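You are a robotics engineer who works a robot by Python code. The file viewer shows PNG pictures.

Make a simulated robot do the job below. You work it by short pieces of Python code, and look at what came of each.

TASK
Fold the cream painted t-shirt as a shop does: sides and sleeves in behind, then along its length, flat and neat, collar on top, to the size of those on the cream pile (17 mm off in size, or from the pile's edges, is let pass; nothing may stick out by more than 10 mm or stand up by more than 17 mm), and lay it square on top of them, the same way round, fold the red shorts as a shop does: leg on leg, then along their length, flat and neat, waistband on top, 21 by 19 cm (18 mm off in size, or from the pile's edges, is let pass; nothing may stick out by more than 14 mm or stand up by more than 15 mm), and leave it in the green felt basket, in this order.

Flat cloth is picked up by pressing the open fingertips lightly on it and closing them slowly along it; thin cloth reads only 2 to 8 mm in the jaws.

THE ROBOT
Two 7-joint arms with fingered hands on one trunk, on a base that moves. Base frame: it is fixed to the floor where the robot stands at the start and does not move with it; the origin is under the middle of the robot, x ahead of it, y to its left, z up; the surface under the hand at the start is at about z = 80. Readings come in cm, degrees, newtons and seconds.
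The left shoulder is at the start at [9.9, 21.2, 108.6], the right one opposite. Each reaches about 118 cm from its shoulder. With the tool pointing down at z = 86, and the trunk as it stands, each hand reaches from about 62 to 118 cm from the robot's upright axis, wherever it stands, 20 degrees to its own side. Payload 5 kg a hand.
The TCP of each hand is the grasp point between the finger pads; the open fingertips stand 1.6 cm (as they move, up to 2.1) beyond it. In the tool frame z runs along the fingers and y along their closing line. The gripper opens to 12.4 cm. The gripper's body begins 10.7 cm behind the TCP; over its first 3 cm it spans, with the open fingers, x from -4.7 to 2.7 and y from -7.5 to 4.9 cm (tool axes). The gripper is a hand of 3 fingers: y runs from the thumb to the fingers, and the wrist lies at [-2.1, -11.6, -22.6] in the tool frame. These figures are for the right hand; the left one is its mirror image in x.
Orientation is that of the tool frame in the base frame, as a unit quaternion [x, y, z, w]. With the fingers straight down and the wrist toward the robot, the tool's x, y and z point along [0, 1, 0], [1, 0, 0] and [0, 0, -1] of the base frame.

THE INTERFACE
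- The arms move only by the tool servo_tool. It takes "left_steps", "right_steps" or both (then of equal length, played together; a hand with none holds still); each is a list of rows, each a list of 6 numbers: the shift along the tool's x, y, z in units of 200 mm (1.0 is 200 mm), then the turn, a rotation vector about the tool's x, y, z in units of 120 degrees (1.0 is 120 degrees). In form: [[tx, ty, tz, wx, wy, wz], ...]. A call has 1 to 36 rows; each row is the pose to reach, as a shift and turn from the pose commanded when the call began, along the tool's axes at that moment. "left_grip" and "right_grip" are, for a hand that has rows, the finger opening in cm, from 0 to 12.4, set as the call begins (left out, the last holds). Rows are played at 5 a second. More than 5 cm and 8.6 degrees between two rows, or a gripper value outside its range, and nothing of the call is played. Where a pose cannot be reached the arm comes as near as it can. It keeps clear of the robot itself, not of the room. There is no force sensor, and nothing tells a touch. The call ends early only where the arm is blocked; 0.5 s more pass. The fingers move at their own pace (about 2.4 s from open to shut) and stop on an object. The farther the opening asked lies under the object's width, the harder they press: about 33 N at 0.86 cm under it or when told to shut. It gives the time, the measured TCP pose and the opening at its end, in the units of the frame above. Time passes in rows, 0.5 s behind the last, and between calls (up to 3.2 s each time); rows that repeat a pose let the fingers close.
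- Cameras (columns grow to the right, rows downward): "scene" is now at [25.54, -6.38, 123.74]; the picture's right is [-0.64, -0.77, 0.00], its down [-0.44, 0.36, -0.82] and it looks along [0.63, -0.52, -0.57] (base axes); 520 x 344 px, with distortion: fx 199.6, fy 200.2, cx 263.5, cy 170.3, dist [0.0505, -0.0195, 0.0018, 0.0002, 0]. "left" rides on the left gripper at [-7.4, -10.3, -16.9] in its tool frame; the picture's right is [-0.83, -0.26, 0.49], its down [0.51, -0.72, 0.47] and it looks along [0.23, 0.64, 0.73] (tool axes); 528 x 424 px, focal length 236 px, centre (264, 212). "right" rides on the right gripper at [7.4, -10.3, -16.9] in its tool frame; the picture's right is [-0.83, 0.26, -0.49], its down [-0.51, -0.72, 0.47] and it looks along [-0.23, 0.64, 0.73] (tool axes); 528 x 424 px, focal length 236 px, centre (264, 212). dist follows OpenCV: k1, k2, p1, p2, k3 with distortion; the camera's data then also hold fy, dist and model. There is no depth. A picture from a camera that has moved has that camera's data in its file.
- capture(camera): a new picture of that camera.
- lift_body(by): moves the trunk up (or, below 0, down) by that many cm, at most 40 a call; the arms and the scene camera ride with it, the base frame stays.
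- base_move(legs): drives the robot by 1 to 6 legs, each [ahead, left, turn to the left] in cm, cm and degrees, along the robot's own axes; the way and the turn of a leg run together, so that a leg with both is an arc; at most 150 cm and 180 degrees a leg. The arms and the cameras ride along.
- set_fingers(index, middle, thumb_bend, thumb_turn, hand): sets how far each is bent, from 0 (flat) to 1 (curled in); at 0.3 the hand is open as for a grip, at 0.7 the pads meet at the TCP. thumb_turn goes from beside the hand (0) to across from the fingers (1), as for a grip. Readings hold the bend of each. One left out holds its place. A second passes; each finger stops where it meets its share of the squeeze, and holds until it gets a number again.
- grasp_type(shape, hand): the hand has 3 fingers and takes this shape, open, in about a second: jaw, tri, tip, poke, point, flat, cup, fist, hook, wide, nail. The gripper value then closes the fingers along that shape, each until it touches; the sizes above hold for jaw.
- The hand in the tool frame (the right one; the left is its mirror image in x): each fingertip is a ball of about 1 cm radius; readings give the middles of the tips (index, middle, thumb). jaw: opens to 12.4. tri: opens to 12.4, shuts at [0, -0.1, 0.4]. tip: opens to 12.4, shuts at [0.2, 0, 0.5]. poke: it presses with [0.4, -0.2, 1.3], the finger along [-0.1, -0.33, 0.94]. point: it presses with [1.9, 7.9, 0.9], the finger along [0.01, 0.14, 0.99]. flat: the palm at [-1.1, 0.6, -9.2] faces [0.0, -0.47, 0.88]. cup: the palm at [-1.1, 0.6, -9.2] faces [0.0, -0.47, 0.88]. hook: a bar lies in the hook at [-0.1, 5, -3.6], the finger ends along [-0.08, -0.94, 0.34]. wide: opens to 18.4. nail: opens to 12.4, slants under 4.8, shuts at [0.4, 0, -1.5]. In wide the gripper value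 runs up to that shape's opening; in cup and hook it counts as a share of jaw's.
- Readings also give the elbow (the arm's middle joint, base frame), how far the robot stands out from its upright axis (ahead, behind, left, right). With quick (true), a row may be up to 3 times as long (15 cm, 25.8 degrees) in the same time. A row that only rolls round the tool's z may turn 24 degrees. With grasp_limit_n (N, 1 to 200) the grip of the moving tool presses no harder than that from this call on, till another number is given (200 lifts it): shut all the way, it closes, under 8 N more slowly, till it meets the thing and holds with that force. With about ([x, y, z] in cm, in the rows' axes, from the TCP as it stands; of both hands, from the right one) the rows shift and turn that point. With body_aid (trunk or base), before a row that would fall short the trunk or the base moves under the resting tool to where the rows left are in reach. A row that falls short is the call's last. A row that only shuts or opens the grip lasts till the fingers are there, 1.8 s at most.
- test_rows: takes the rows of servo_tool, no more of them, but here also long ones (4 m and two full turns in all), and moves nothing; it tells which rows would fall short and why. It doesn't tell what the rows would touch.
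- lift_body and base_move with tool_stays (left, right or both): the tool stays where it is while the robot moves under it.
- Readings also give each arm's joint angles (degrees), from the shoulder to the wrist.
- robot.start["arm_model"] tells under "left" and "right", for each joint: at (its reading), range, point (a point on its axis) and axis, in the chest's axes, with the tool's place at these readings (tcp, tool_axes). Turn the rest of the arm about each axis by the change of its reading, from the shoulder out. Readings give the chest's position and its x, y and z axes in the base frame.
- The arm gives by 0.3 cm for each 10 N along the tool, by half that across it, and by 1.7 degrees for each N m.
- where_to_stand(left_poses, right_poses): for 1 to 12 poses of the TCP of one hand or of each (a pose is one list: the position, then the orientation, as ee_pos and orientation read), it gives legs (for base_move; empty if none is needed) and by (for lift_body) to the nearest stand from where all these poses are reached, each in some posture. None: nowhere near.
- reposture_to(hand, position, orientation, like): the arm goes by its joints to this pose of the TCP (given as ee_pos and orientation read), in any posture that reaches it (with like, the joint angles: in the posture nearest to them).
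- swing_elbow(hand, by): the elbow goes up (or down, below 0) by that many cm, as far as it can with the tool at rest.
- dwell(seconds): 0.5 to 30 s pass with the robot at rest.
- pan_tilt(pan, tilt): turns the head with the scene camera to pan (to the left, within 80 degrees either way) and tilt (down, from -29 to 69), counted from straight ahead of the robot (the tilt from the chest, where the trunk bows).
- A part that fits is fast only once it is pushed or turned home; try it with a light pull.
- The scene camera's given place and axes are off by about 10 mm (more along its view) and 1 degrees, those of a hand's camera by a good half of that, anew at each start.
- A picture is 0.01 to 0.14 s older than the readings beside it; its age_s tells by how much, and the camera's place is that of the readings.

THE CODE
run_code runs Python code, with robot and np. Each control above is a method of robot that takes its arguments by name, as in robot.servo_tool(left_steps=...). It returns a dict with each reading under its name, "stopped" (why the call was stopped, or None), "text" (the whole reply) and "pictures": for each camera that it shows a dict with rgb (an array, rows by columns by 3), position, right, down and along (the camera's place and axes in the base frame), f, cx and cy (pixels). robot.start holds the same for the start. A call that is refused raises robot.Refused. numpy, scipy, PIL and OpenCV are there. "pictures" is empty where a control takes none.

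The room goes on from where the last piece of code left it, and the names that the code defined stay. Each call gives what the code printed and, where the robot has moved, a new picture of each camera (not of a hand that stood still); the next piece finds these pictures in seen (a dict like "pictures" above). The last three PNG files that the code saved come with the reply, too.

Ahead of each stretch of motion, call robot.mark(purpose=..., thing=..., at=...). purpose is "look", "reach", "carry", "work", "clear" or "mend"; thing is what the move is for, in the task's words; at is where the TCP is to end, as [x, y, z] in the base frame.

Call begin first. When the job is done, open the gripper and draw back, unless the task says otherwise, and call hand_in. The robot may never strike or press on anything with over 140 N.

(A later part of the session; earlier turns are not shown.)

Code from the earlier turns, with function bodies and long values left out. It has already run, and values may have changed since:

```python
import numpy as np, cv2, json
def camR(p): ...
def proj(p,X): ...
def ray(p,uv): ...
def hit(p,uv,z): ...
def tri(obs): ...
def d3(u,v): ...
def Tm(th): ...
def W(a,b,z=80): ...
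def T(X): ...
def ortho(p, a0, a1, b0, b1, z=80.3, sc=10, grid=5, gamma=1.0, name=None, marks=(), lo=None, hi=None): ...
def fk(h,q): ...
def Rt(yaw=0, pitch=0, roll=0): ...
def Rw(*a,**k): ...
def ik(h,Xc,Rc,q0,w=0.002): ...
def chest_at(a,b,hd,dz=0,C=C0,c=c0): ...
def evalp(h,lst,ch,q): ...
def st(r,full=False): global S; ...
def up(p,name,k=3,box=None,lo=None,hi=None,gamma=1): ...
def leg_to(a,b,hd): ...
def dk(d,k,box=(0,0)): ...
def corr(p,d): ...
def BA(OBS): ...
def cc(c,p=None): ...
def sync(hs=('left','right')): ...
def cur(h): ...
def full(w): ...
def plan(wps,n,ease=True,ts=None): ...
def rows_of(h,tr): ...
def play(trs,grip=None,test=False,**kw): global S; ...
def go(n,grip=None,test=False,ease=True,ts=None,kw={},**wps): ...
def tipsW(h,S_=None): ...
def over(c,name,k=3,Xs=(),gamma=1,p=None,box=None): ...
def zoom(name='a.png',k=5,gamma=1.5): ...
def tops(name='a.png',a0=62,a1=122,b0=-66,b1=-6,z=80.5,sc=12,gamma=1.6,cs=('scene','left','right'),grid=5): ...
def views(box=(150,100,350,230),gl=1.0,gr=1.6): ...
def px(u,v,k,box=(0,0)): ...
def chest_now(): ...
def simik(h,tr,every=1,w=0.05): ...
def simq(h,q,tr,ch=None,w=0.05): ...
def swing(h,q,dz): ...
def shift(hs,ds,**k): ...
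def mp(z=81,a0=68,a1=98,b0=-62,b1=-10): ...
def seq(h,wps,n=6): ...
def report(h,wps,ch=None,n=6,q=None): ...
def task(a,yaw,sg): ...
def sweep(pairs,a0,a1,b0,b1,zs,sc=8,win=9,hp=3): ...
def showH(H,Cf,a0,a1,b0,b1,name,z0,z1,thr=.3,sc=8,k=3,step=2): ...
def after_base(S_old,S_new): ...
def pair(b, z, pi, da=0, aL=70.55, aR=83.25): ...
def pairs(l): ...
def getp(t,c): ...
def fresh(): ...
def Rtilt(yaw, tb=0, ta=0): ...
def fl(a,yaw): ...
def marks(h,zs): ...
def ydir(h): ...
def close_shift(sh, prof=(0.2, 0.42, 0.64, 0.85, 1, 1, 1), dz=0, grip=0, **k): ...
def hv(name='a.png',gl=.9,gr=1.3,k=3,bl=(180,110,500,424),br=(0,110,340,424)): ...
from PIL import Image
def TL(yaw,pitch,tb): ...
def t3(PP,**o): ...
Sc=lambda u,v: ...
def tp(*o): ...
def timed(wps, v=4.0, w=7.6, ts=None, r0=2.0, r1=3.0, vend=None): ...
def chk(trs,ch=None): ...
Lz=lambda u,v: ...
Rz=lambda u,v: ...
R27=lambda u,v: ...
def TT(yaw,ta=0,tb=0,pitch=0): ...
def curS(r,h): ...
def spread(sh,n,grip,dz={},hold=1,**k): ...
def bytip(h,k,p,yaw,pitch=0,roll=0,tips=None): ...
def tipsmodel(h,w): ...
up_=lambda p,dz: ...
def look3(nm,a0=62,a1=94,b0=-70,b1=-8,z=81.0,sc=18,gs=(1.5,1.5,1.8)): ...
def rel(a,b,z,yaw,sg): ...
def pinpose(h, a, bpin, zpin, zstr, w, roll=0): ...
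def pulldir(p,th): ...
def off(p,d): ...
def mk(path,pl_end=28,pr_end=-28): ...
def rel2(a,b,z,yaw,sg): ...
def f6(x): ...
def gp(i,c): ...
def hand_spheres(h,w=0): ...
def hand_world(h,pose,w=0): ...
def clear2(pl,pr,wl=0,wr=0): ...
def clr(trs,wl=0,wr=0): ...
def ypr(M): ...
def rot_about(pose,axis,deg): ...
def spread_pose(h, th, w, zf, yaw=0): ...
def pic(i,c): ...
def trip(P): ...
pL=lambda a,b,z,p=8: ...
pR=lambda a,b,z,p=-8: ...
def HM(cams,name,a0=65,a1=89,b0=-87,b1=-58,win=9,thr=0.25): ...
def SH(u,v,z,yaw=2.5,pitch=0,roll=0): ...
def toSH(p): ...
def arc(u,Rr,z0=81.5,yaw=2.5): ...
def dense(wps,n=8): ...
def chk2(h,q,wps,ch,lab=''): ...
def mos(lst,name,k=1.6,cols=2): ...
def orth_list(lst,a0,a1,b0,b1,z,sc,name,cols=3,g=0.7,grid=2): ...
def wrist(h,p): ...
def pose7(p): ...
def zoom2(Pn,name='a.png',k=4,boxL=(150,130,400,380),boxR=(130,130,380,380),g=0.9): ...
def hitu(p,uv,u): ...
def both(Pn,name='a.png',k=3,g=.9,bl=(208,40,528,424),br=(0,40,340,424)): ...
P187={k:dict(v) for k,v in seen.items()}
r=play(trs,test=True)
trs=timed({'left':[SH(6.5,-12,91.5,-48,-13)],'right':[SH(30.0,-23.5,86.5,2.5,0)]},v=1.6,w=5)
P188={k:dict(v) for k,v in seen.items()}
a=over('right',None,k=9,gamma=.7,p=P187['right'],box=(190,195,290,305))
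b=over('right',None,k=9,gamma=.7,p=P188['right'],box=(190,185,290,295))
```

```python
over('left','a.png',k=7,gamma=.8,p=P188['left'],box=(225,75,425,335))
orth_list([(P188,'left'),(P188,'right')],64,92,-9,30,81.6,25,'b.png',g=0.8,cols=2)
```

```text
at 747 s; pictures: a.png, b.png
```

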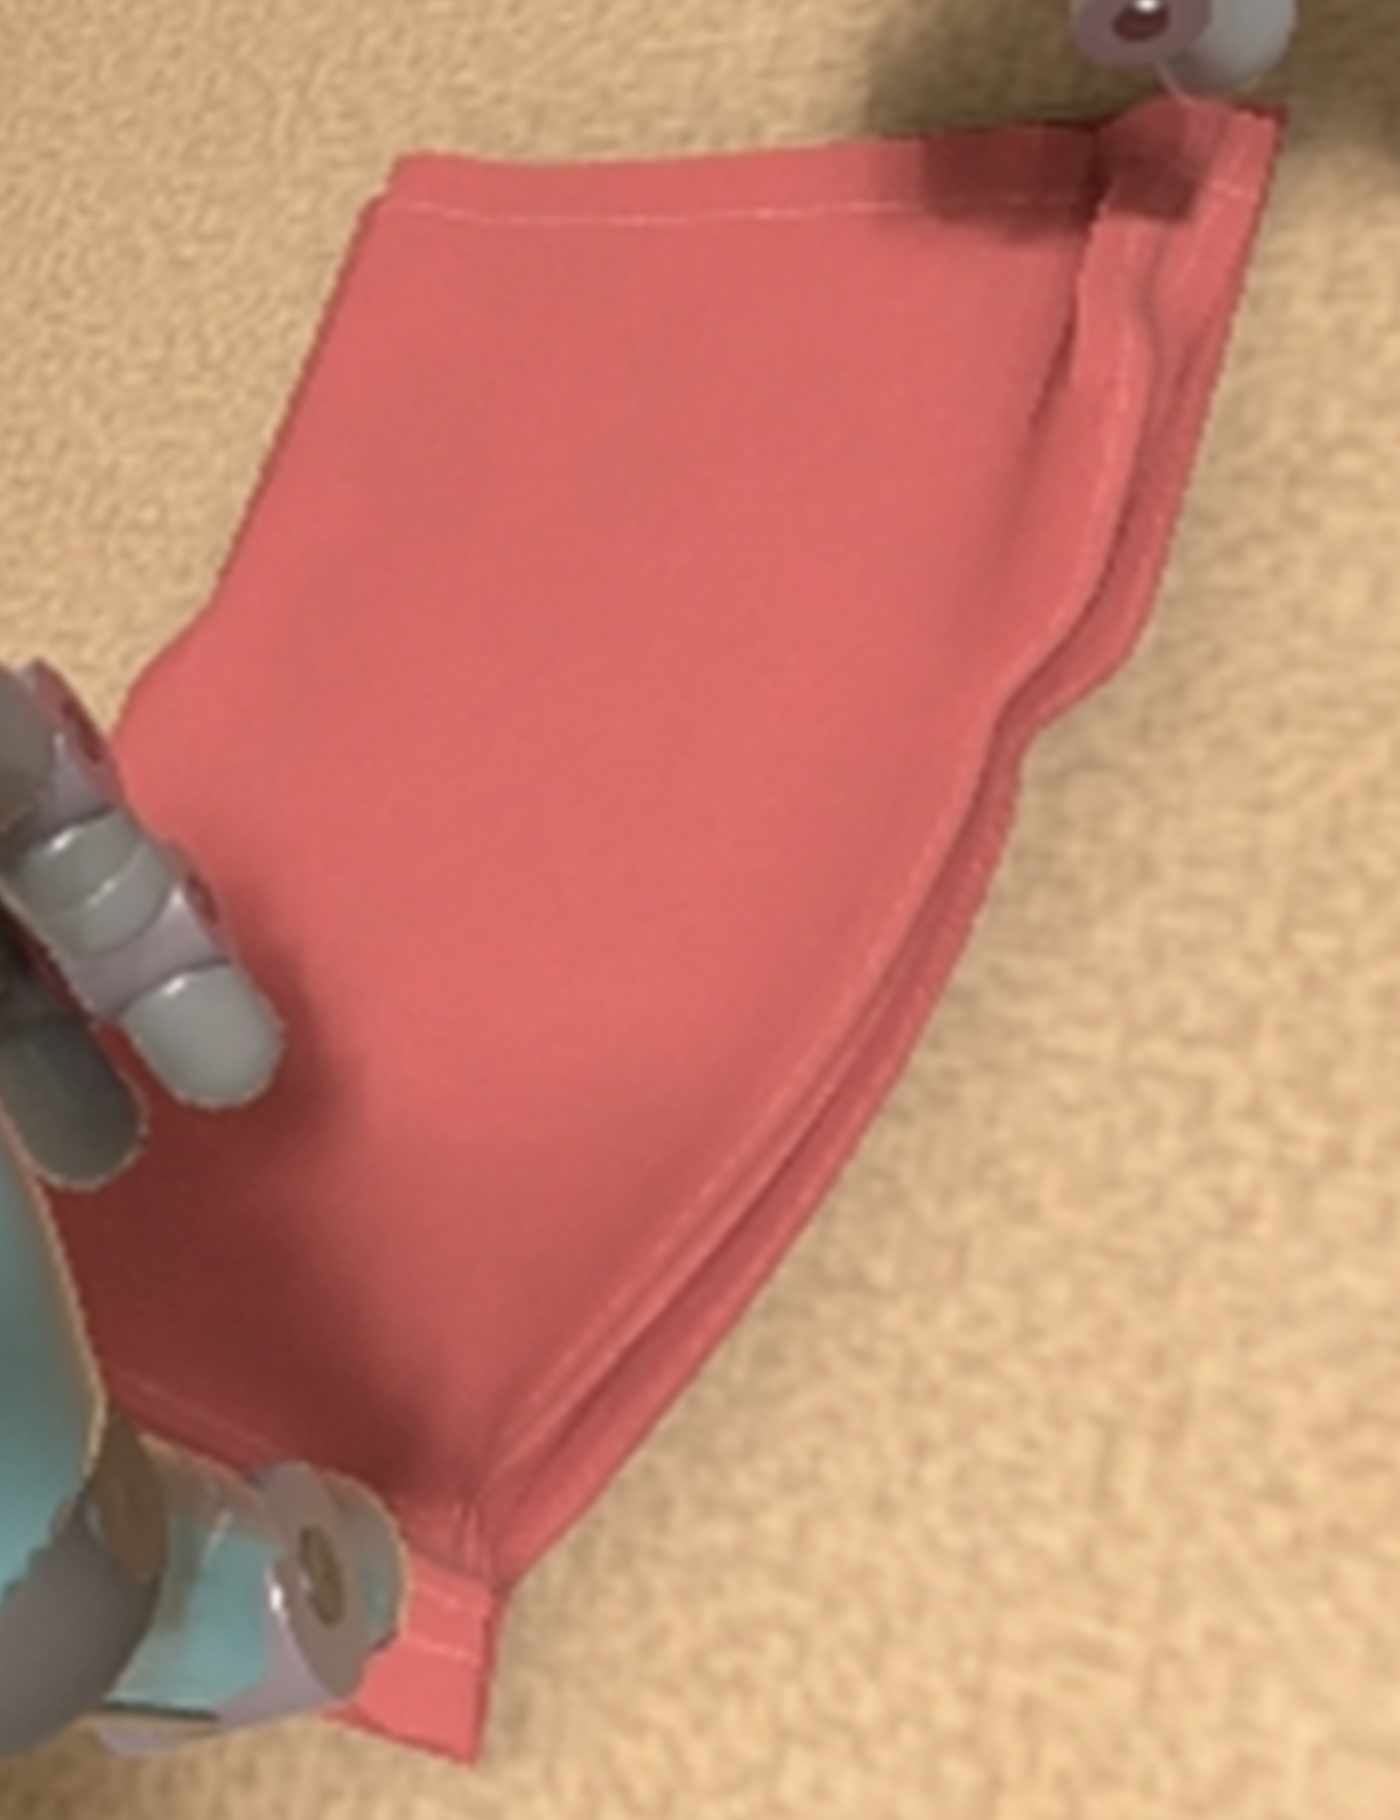

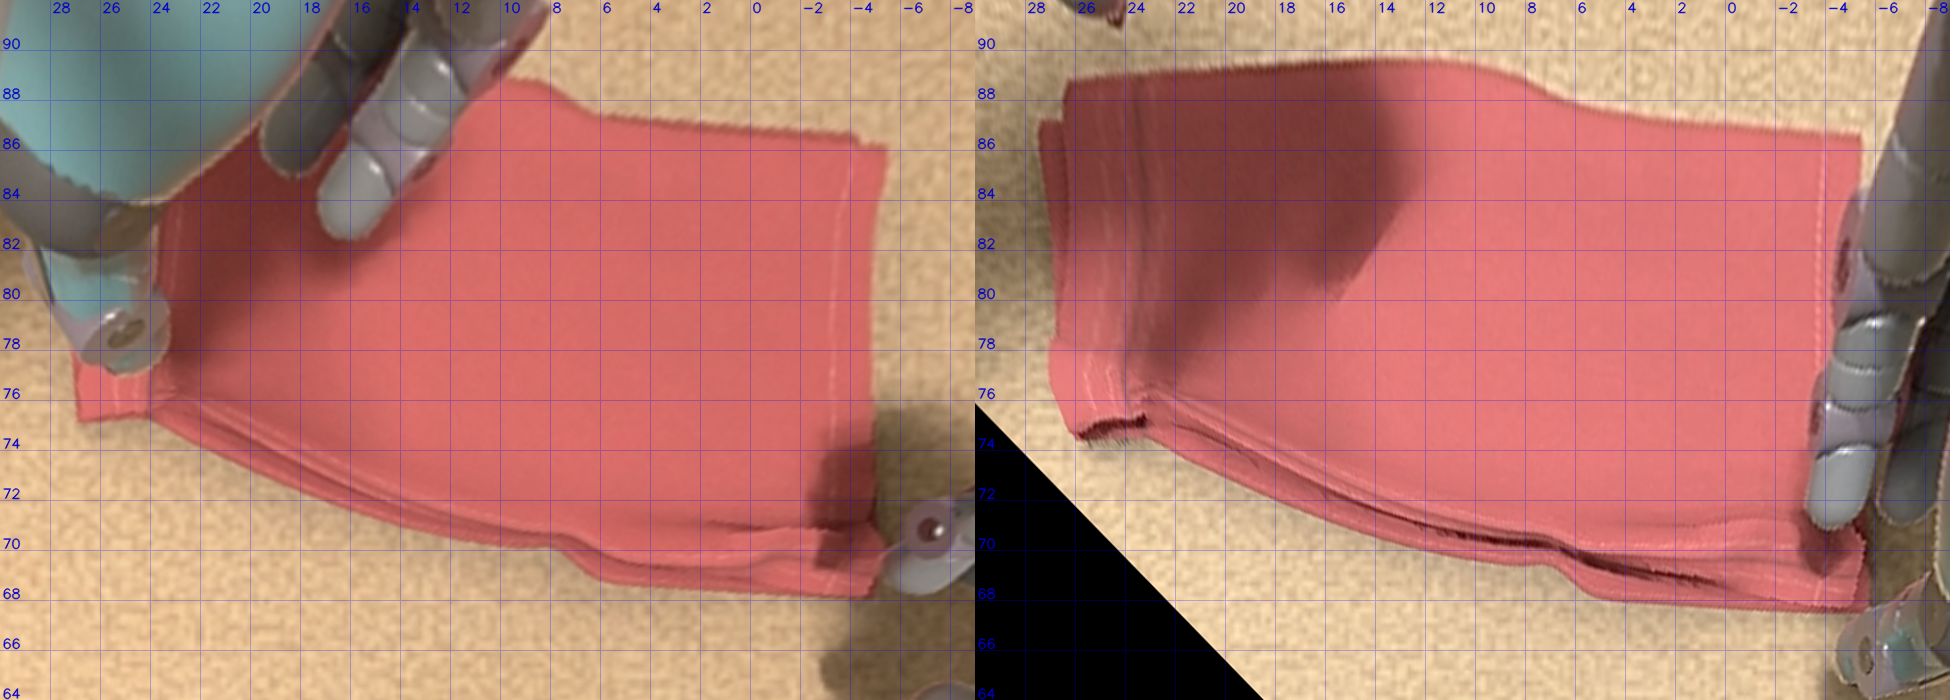

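```python
UF=19.0
wps={'left':[(75,17,91,-62,-13,0),(73.3,12,89,-78,-8,0),SH(UF,-16.7,85.8,-87.5)],'right':[(73,-3,91,22,-7,0),(82.5,2.5,91,62,-13,0),SH(UF,-4.5,85.8,87)]}
trs=timed(wps,ts=[.3,.7,1]); chk(trs); clr(trs,5.5,5.5)
r=play(trs,test=True); assert 'every row is in reach' in r['text']
print(wrist('right',(112.4,-82,83.3,91.5,28,-4)),wrist('left',(100,-83.5,83.3,-83,-28,4)))
```

```text
left 15 rows; maxstep 4.0 |q6|min 51.0 err 0.1 marg 35.0 end [ 90.  36. -86. 103.  85. -51. -25.] elb [ 55.  59. 113.]
right 15 rows; maxstep 10.0 |q6|min 64.0 err 0.1 marg 11.0 end [ 83.  34. -69.  85.  92. -64. -48.] elb [ 53. -32. 109.]
hand clearance 3.4
every row is in reach
left fingertips at the last pose, as now bent (base frame): [[67.8, -25.1, 85.3], [70.1, -25.9, 85.3], [71.2, -18.4, 85.5]]
right fingertips at the last pose, as now bent (base frame): [[81.5, -23.8, 85.2], [83.7, -24.8, 85.2], [80.0, -28.7, 85.3]]
[ 113.5 -102.9   97.9] [100.6 -83.8 108.8]
at 747 s; pictures: scene
```

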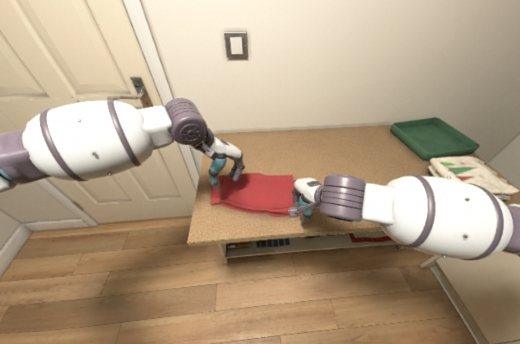

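```python
robot.mark(purpose='reach',thing='red shorts',at=[float(x) for x in W(*SH(UF,-16.7,81.6)[:3])])
wps['left'].append(SH(UF,-16.7,81.6,-87.5)); wps['right'].append(SH(UF,-4.5,81.6,87))
trs=timed(wps,ts=[.25,.58,.83,1],vend=0.45); chk(trs); clr(trs,5.5,5.5)
r=play(trs,test=True); assert 'every row is in reach' in r['text']
play(trs,grip=5.5); fresh(); P189={k:dict(v) for k,v in seen.items()}
for h in ('left','right'): print(h,[toSH(T(t)).tolist() for t in tipsW(h)])
both(P189,bl=(150,100,470,424),br=(0,100,340,424))
```

```text
left 19 rows; maxstep 4.0 |q6|min 49.0 err 0.1 marg 35.0 end [ 87.  35. -87. 101.  84. -49. -28.] elb [ 54.  58. 111.]
right 19 rows; maxstep 11.0 |q6|min 62.0 err 0.1 marg 11.0 end [ 81.  33. -69.  82.  91. -62. -50.] elb [ 53. -32. 107.]
hand clearance 3.4
every row is in reach
left fingertips at the last pose, as now bent (base frame): [[67.8, -25.1, 81.1], [70.0, -25.9, 81.1], [71.2, -18.4, 81.3]]
right fingertips at the last pose, as now bent (base frame): [[81.5, -23.9, 81.0], [83.7, -24.8, 81.0], [80.0, -28.7, 81.1]]
t 750.5 stopped None wall 11s ["left joints allow a turn about the tool's z of", "right joints allow a turn about the tool's z of"]
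  left [72.83  7.69 81.95] err [ 0.03 -0.15  0.35] rot [ 0.1 -0.1 -0.5] w 5.52 tipz [81.44 81.53 81.7 ] tips [[-0.81, 3.71, 0.51], [1.64, 3.69, 0.41], [-0.03, -3.73, 0.26]] elb [ 55.  58. 111.] q [ 88.  35. -87. 101.  84. -49. -27.]
  right [84.88  8.45 81.96] err [-0.1   0.08  0.36] rot [-0.3 -0.3  0.1] w 5.4 tipz [81.52 81.51 81.58] tips [[0.85, 3.66, 0.46], [-1.46, 3.77, 0.48], [-0.03, -3.88, 0.36]] elb [ 53. -32. 108.] q [ 82.  34. -72.  82.  93. -60. -50.]
left [[22.87, -17.46, 81.44], [22.83, -15.01, 81.53], [15.42, -16.74, 81.7]]
right [[15.19, -5.08, 81.52], [15.31, -2.77, 81.51], [22.78, -4.94, 81.58]]
at 751 s; pictures: scene, right, left, a.png
```

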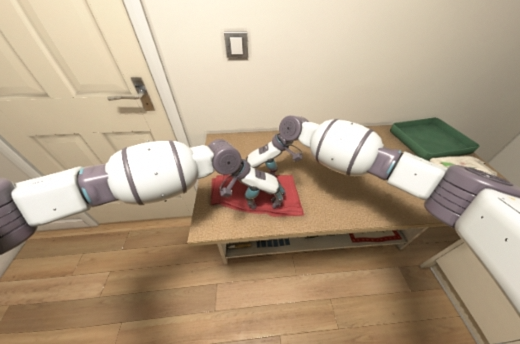

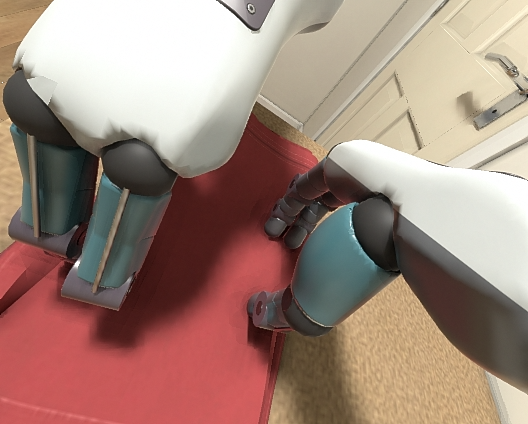

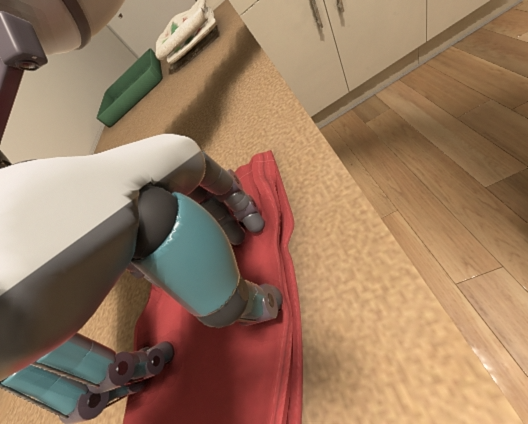

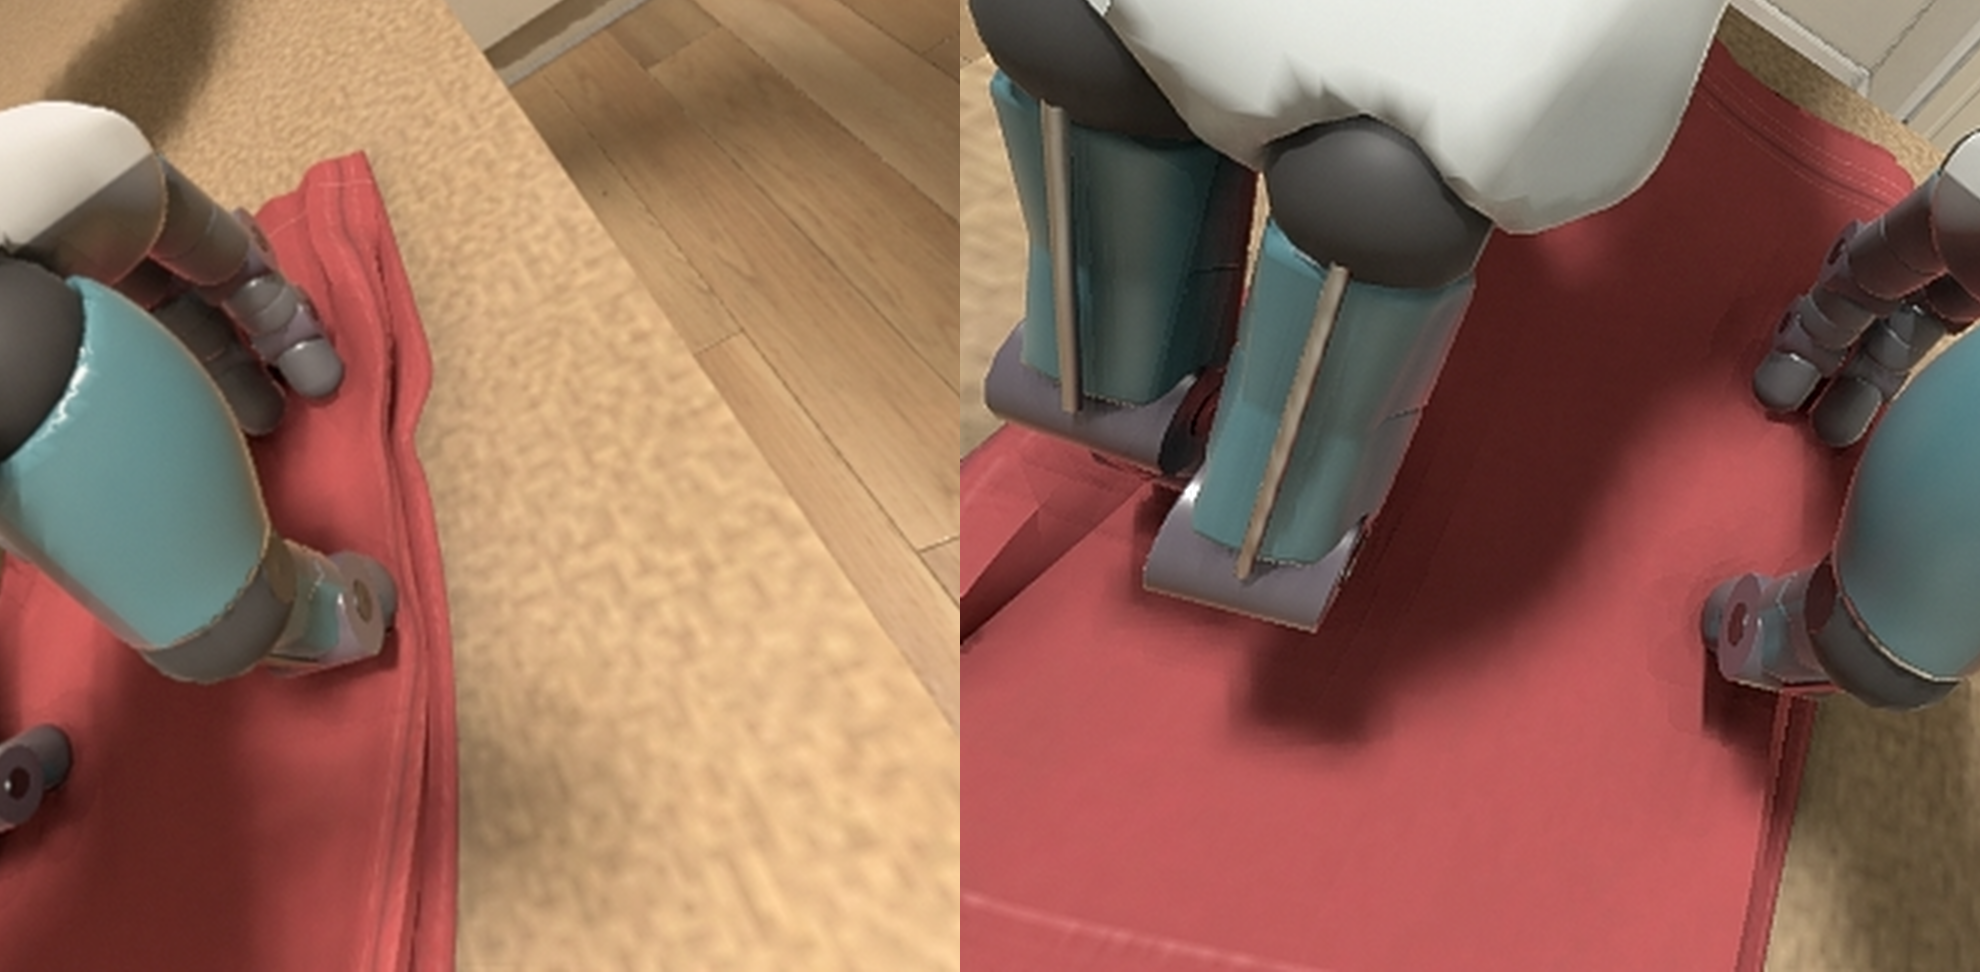

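```python
close_shift({'left':0,'right':0},prof=(.1,.2,.35,.5,.7,.9,1,1,1),dz=0.15,grasp_limit_n=18)
fresh(); P190={k:dict(v) for k,v in seen.items()}
for h in ('left','right'): print(h,[toSH(T(t)).tolist() for t in tipsW(h)])
both(P190,bl=(150,100,470,424),br=(0,100,340,424))
```

```text
t 752.9 stopped None wall 35s ["left joints allow a turn about the tool's z of", "right joints allow a turn about the tool's z of"]
  left [72.81  7.71 81.98] err [ 0.02 -0.13  0.23] rot [ 0.1 -0.1 -0.4] w 0.26 tipz [81.44 81.44 81.59] tips [[-0.87, 0.62, 0.54], [1.6, 1.01, 0.53], [-0.08, -1.72, 0.39]] elb [ 55.  58. 111.] q [ 88.  35. -87. 101.  83. -49. -27.]
  right [84.86  8.46 82.  ] err [-0.12  0.09  0.25] rot [-0.  -0.1  0.3] w 0.47 tipz [81.47 81.52 81.59] tips [[0.83, 0.97, 0.53], [-1.43, 1.25, 0.48], [-0.02, -1.65, 0.41]] elb [ 53. -32. 108.] q [ 82.  34. -72.  82.  92. -61. -50.]
left [[19.75, -17.55, 81.44], [20.12, -15.08, 81.44], [17.41, -16.78, 81.59]]
right [[17.86, -5.34, 81.47], [17.81, -3.06, 81.52], [20.55, -4.76, 81.59]]
at 753 s; pictures: scene, right, left, a.png
```

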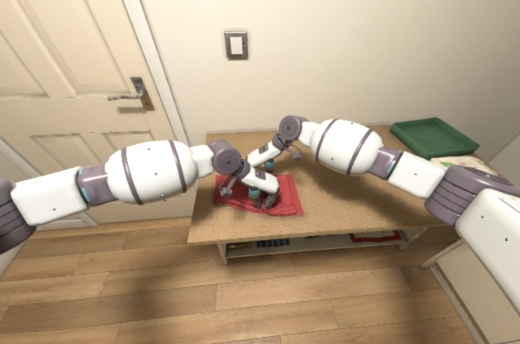

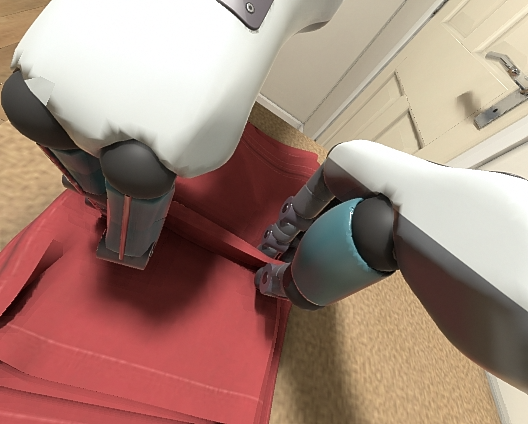

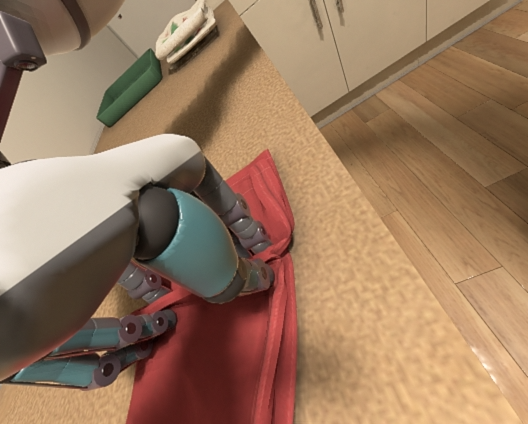

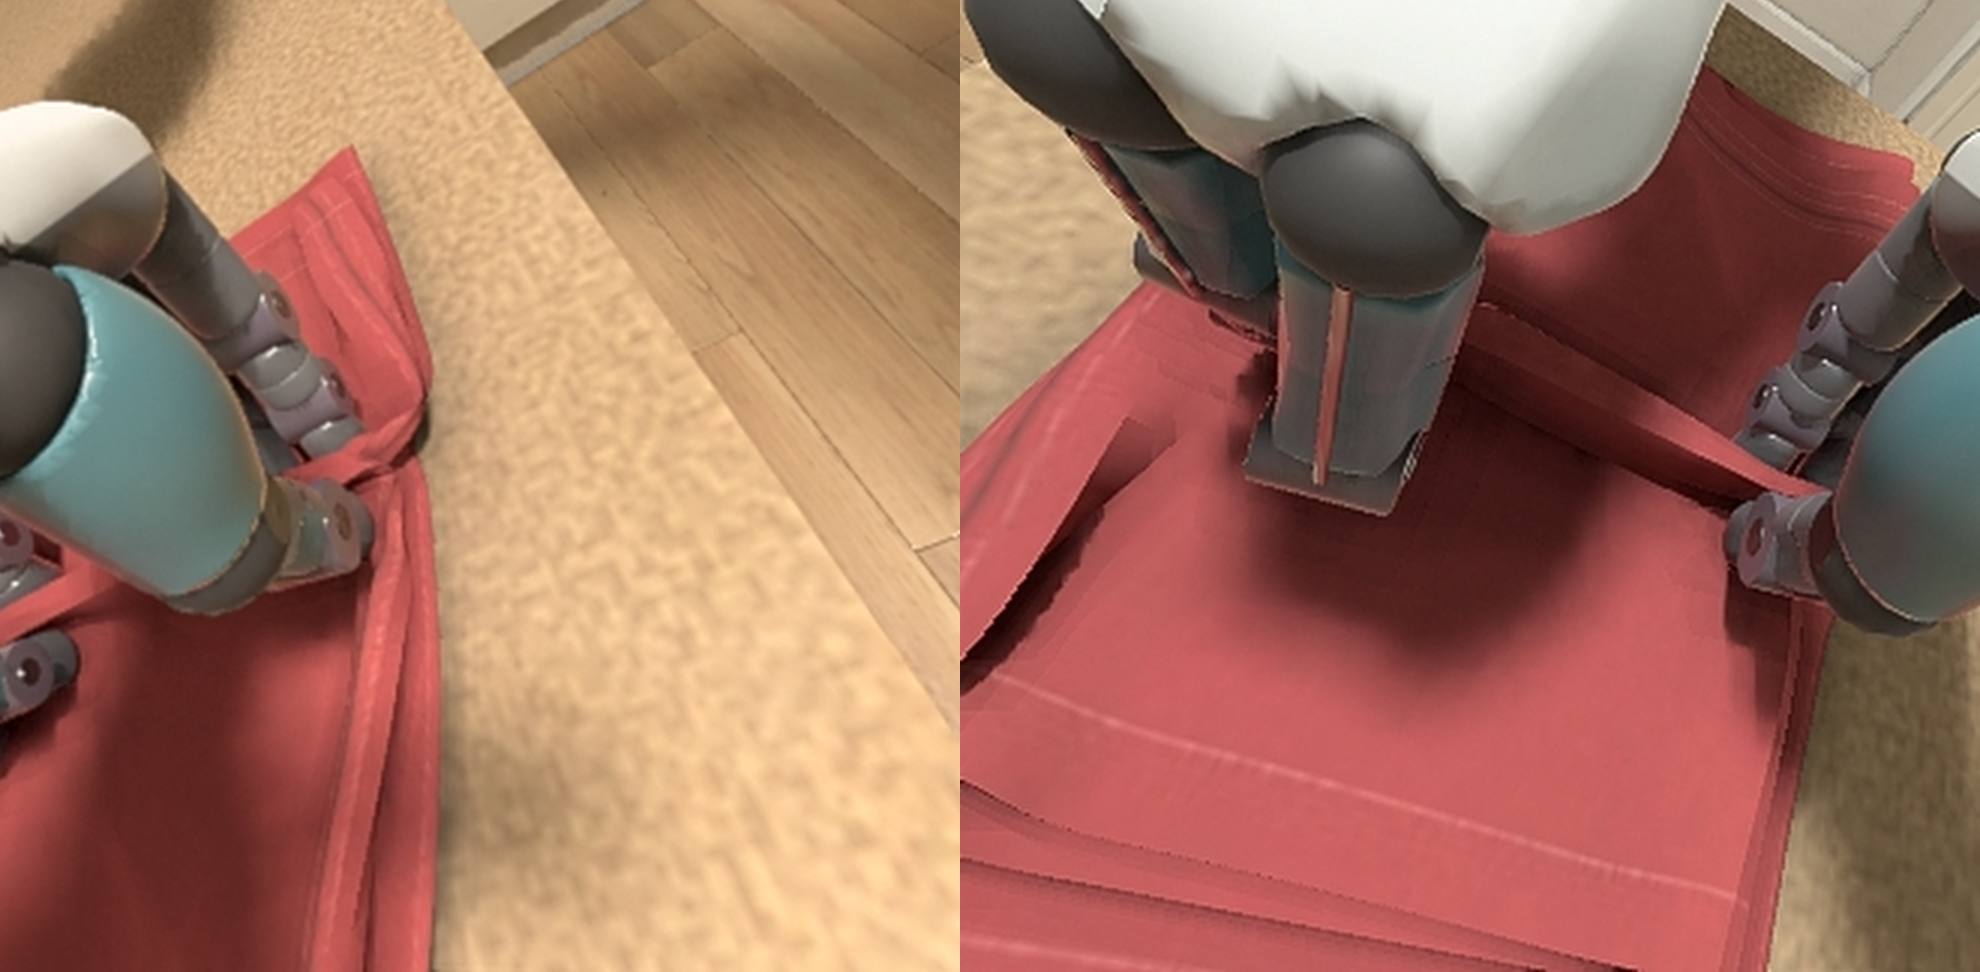

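```python
orth_list([(P189,'left'),(P189,'right'),(P189,'scene'),(P190,'left'),(P190,'right'),(P190,'scene')],64,92,-8,30,81.4,17,'a.png',g=0.8,cols=3)
a=over('right',None,k=8,gamma=.6,p=P189['right'],box=(220,95,340,195)); b=over('right',None,k=8,gamma=.6,p=P190['right'],box=(220,95,340,195))
Image.fromarray(np.hstack([a,b])).save('b.png')
```

```text
at 753 s; pictures: a.png, b.png
```

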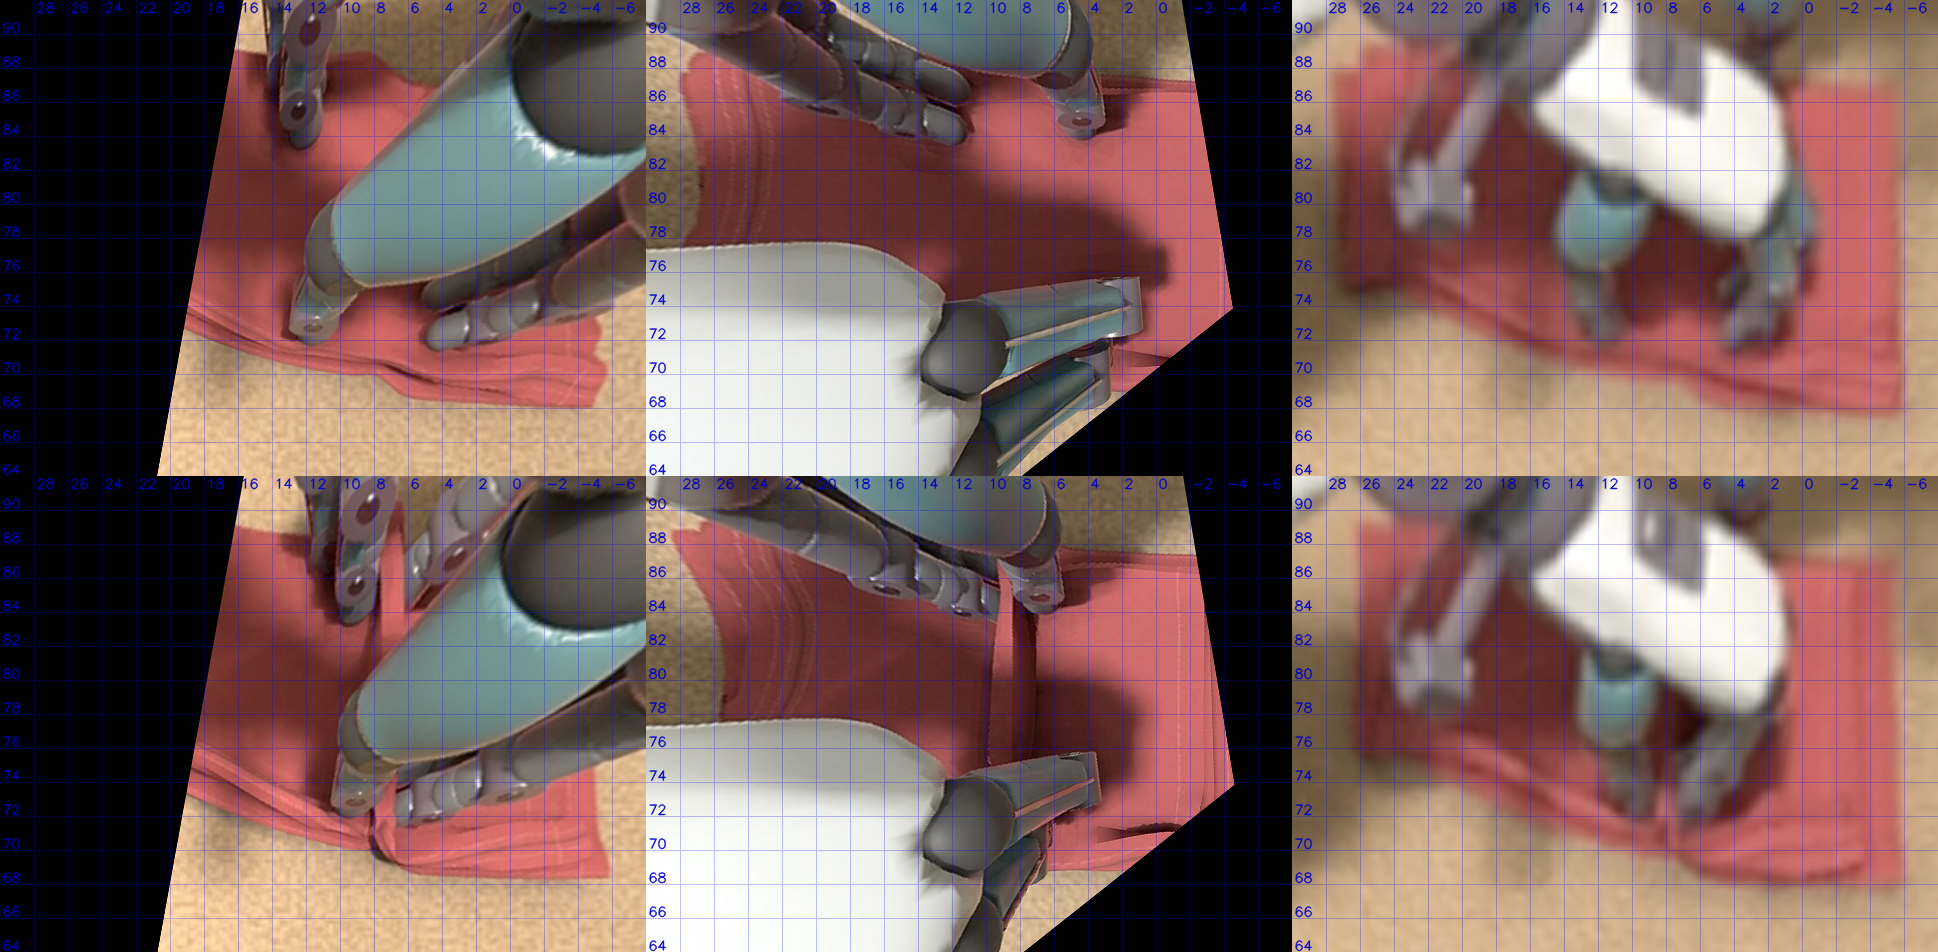

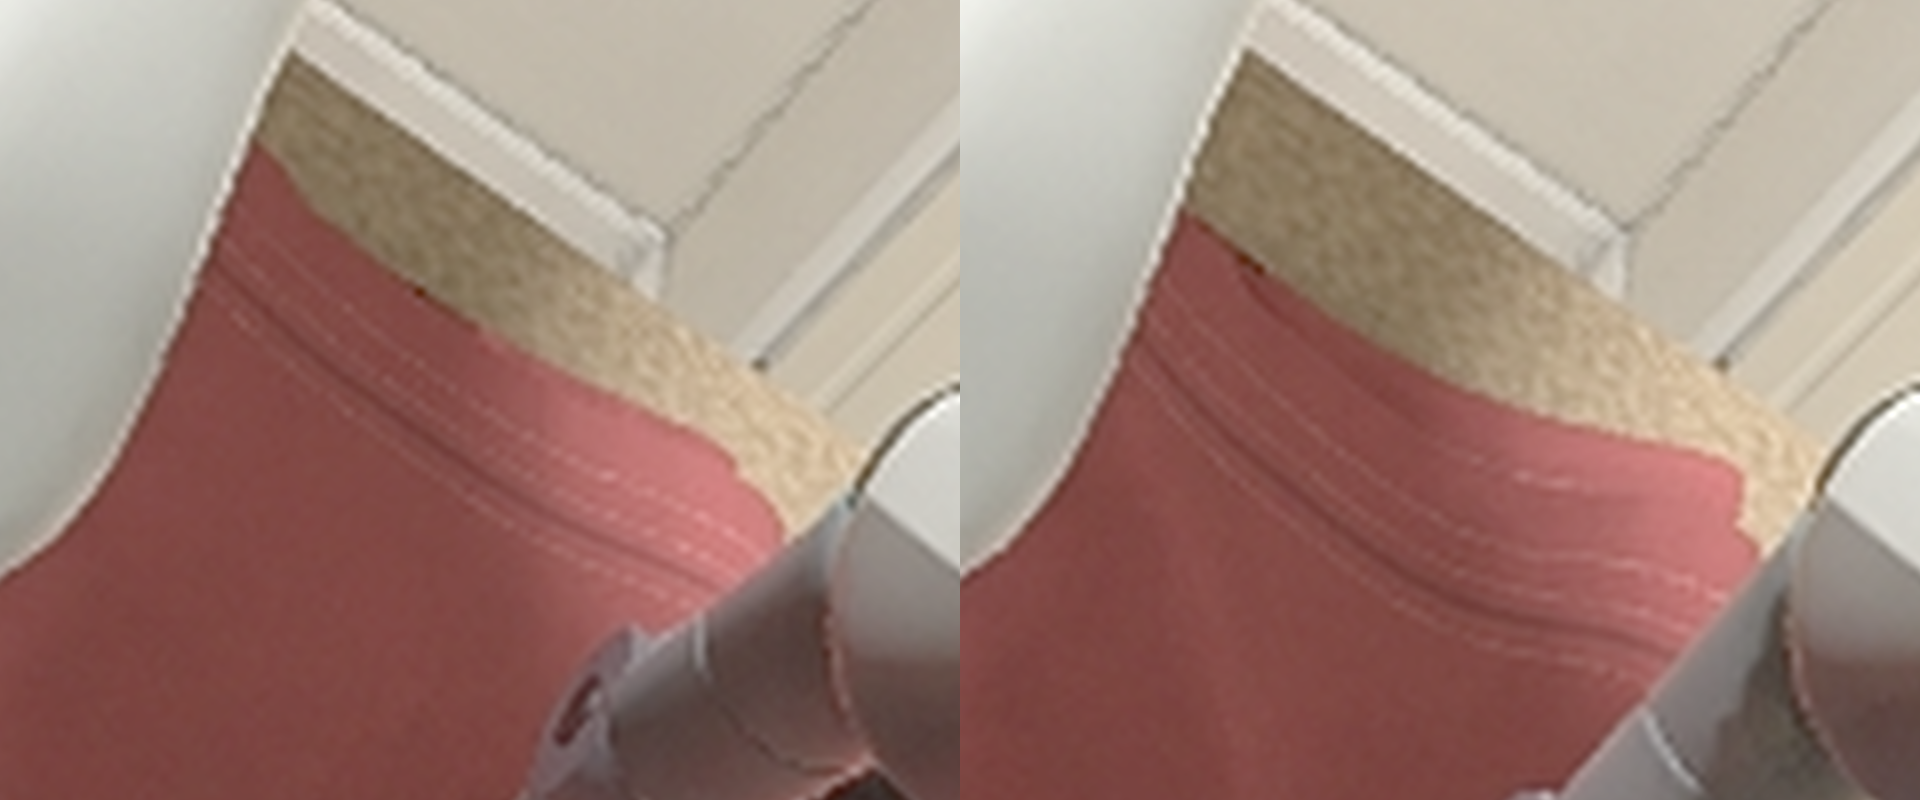

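```python
robot.mark(purpose='mend',thing='red shorts',at=[float(x) for x in W(*SH(UF,-16.7,81.8)[:3])])
close_shift({'left':0,'right':0},prof=(.3,.6,1,1,1,1),dz=0.04,grip=5.6)
fresh(); P191={k:dict(v) for k,v in seen.items()}
for h in ('left','right'): print(h,[toSH(T(t)).tolist() for t in tipsW(h)])
both(P191,bl=(150,100,470,424),br=(0,100,340,424))
```

```text
t 756.0 stopped None wall 40s ["left joints allow a turn about the tool's z of", "right joints allow a turn about the tool's z of"]
  left [72.79  7.72 81.94] err [-0.01 -0.12  0.15] rot [ 0.1 -0.1 -0.4] w 3.56 tipz [81.47 81.42 81.61] tips [[-0.8, 2.81, 0.47], [1.65, 3.04, 0.51], [-0.02, -2.45, 0.33]] elb [ 55.  59. 111.] q [ 88.  35. -87. 101.  84. -49. -27.]
  right [84.85  8.4  81.93] err [-0.14  0.03  0.14] rot [0.  0.  0.3] w 3.59 tipz [81.52 81.56 81.69] tips [[0.87, 2.42, 0.41], [-1.54, 3.1, 0.37], [0.03, -2.38, 0.24]] elb [ 53. -32. 108.] q [ 82.  34. -72.  82.  92. -61. -50.]
left [[21.93, -17.5, 81.47], [22.14, -15.04, 81.42], [16.66, -16.75, 81.61]]
right [[16.47, -5.25, 81.52], [16.04, -2.79, 81.56], [21.33, -4.91, 81.69]]
at 756 s; pictures: scene, right, left, a.png
```

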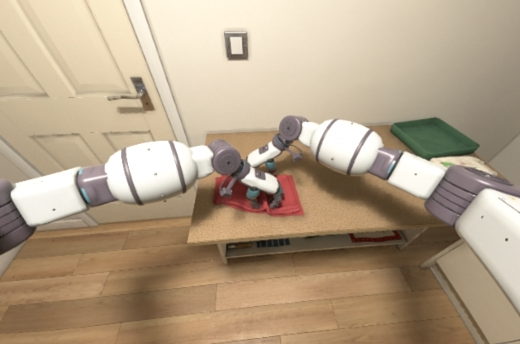

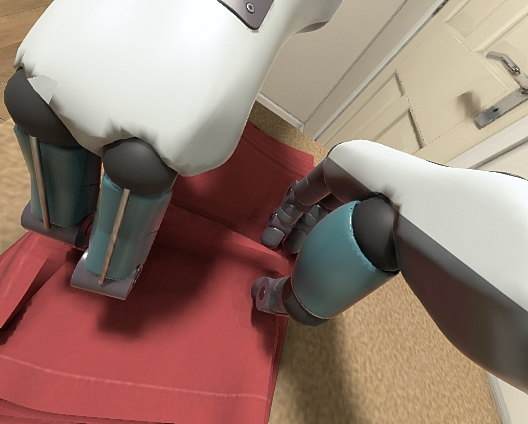

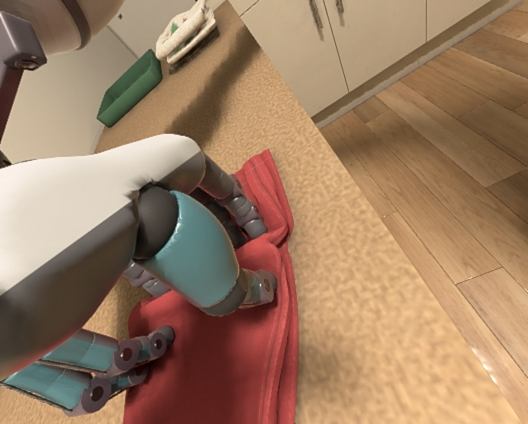

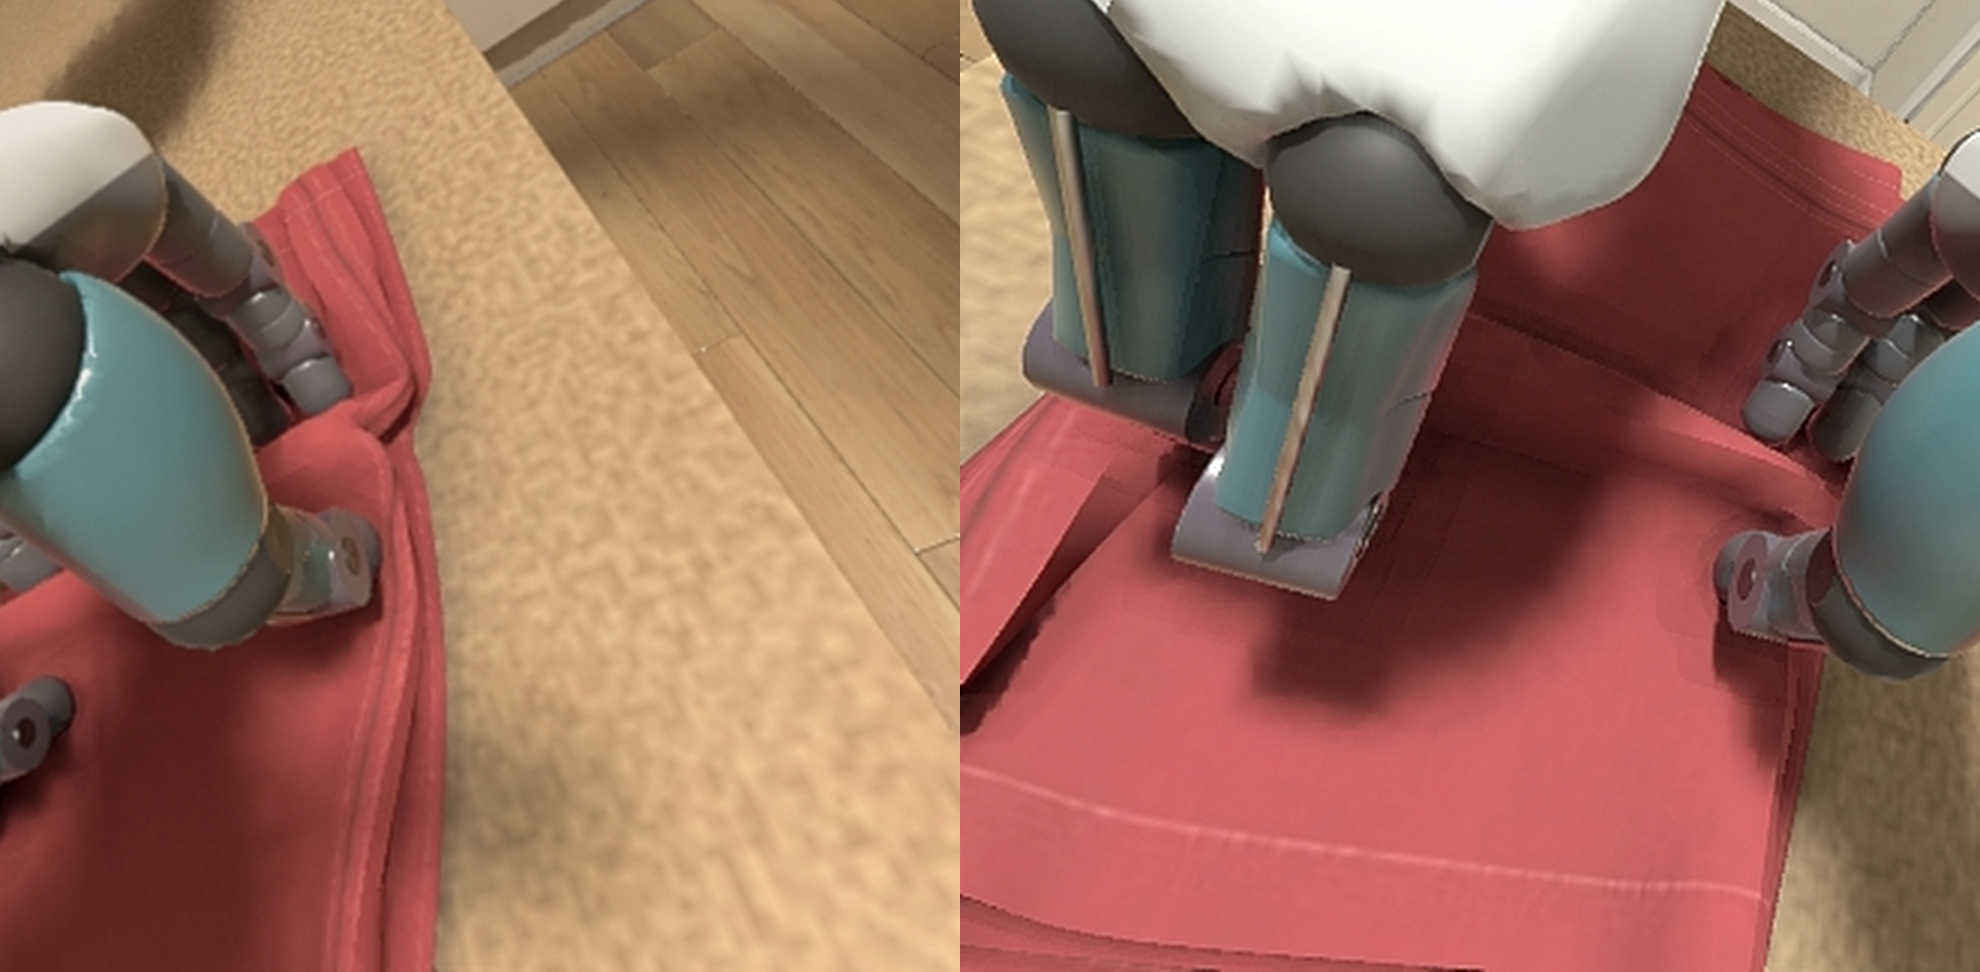

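```python
r=robot.capture(camera='left'); print([k for k in r if k!='pictures'][:12]); print(r.get('t'),r.get('left_gripper_width'),r.get('right_gripper_width'),r.get('left_fingertips'),r.get('right_fingertips'))
```

```text
['stopped', 'text', 'taken']
None None None None None
at 756 s; pictures: none, as the robot has not moved
```

```python
close_shift({'left':0,'right':0},prof=(.5,1,1),dz=0.03,grip=7.2)
fresh(); P192={k:dict(v) for k,v in seen.items()}
for h in ('left','right'): print(h,[toSH(T(t)).tolist() for t in tipsW(h)])
both(P192,bl=(150,100,470,424),br=(0,100,340,424))
```

```text
t 758.3 stopped None wall 44s ["left joints allow a turn about the tool's z of", "right joints allow a turn about the tool's z of"]
  left [72.68  7.67 81.87] err [-0.11 -0.17  0.05] rot [ 0.1 -0.1 -0.4] w 4.6 tipz [81.53 81.36 81.55] tips [[-0.84, 3.33, 0.34], [1.58, 3.28, 0.5], [0.03, -3.07, 0.32]] elb [ 54.  59. 111.] q [ 88.  35. -87. 101.  84. -49. -27.]
  right [84.83  8.23 81.87] err [-0.15 -0.14  0.05] rot [-0.4 -0.3 -0.3] w 7.19 tipz [81.35 81.48 81.39] tips [[0.81, 4.43, 0.55], [-1.61, 4.53, 0.43], [0.08, -4.49, 0.45]] elb [ 53. -32. 108.] q [ 82.  34. -71.  82.  93. -61. -51.]
left [[22.5, -17.64, 81.53], [22.44, -15.22, 81.36], [16.1, -16.81, 81.55]]
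right [[14.65, -5.05, 81.35], [14.77, -2.64, 81.48], [23.6, -5.14, 81.39]]
at 758 s; pictures: scene, right, left, a.png
```

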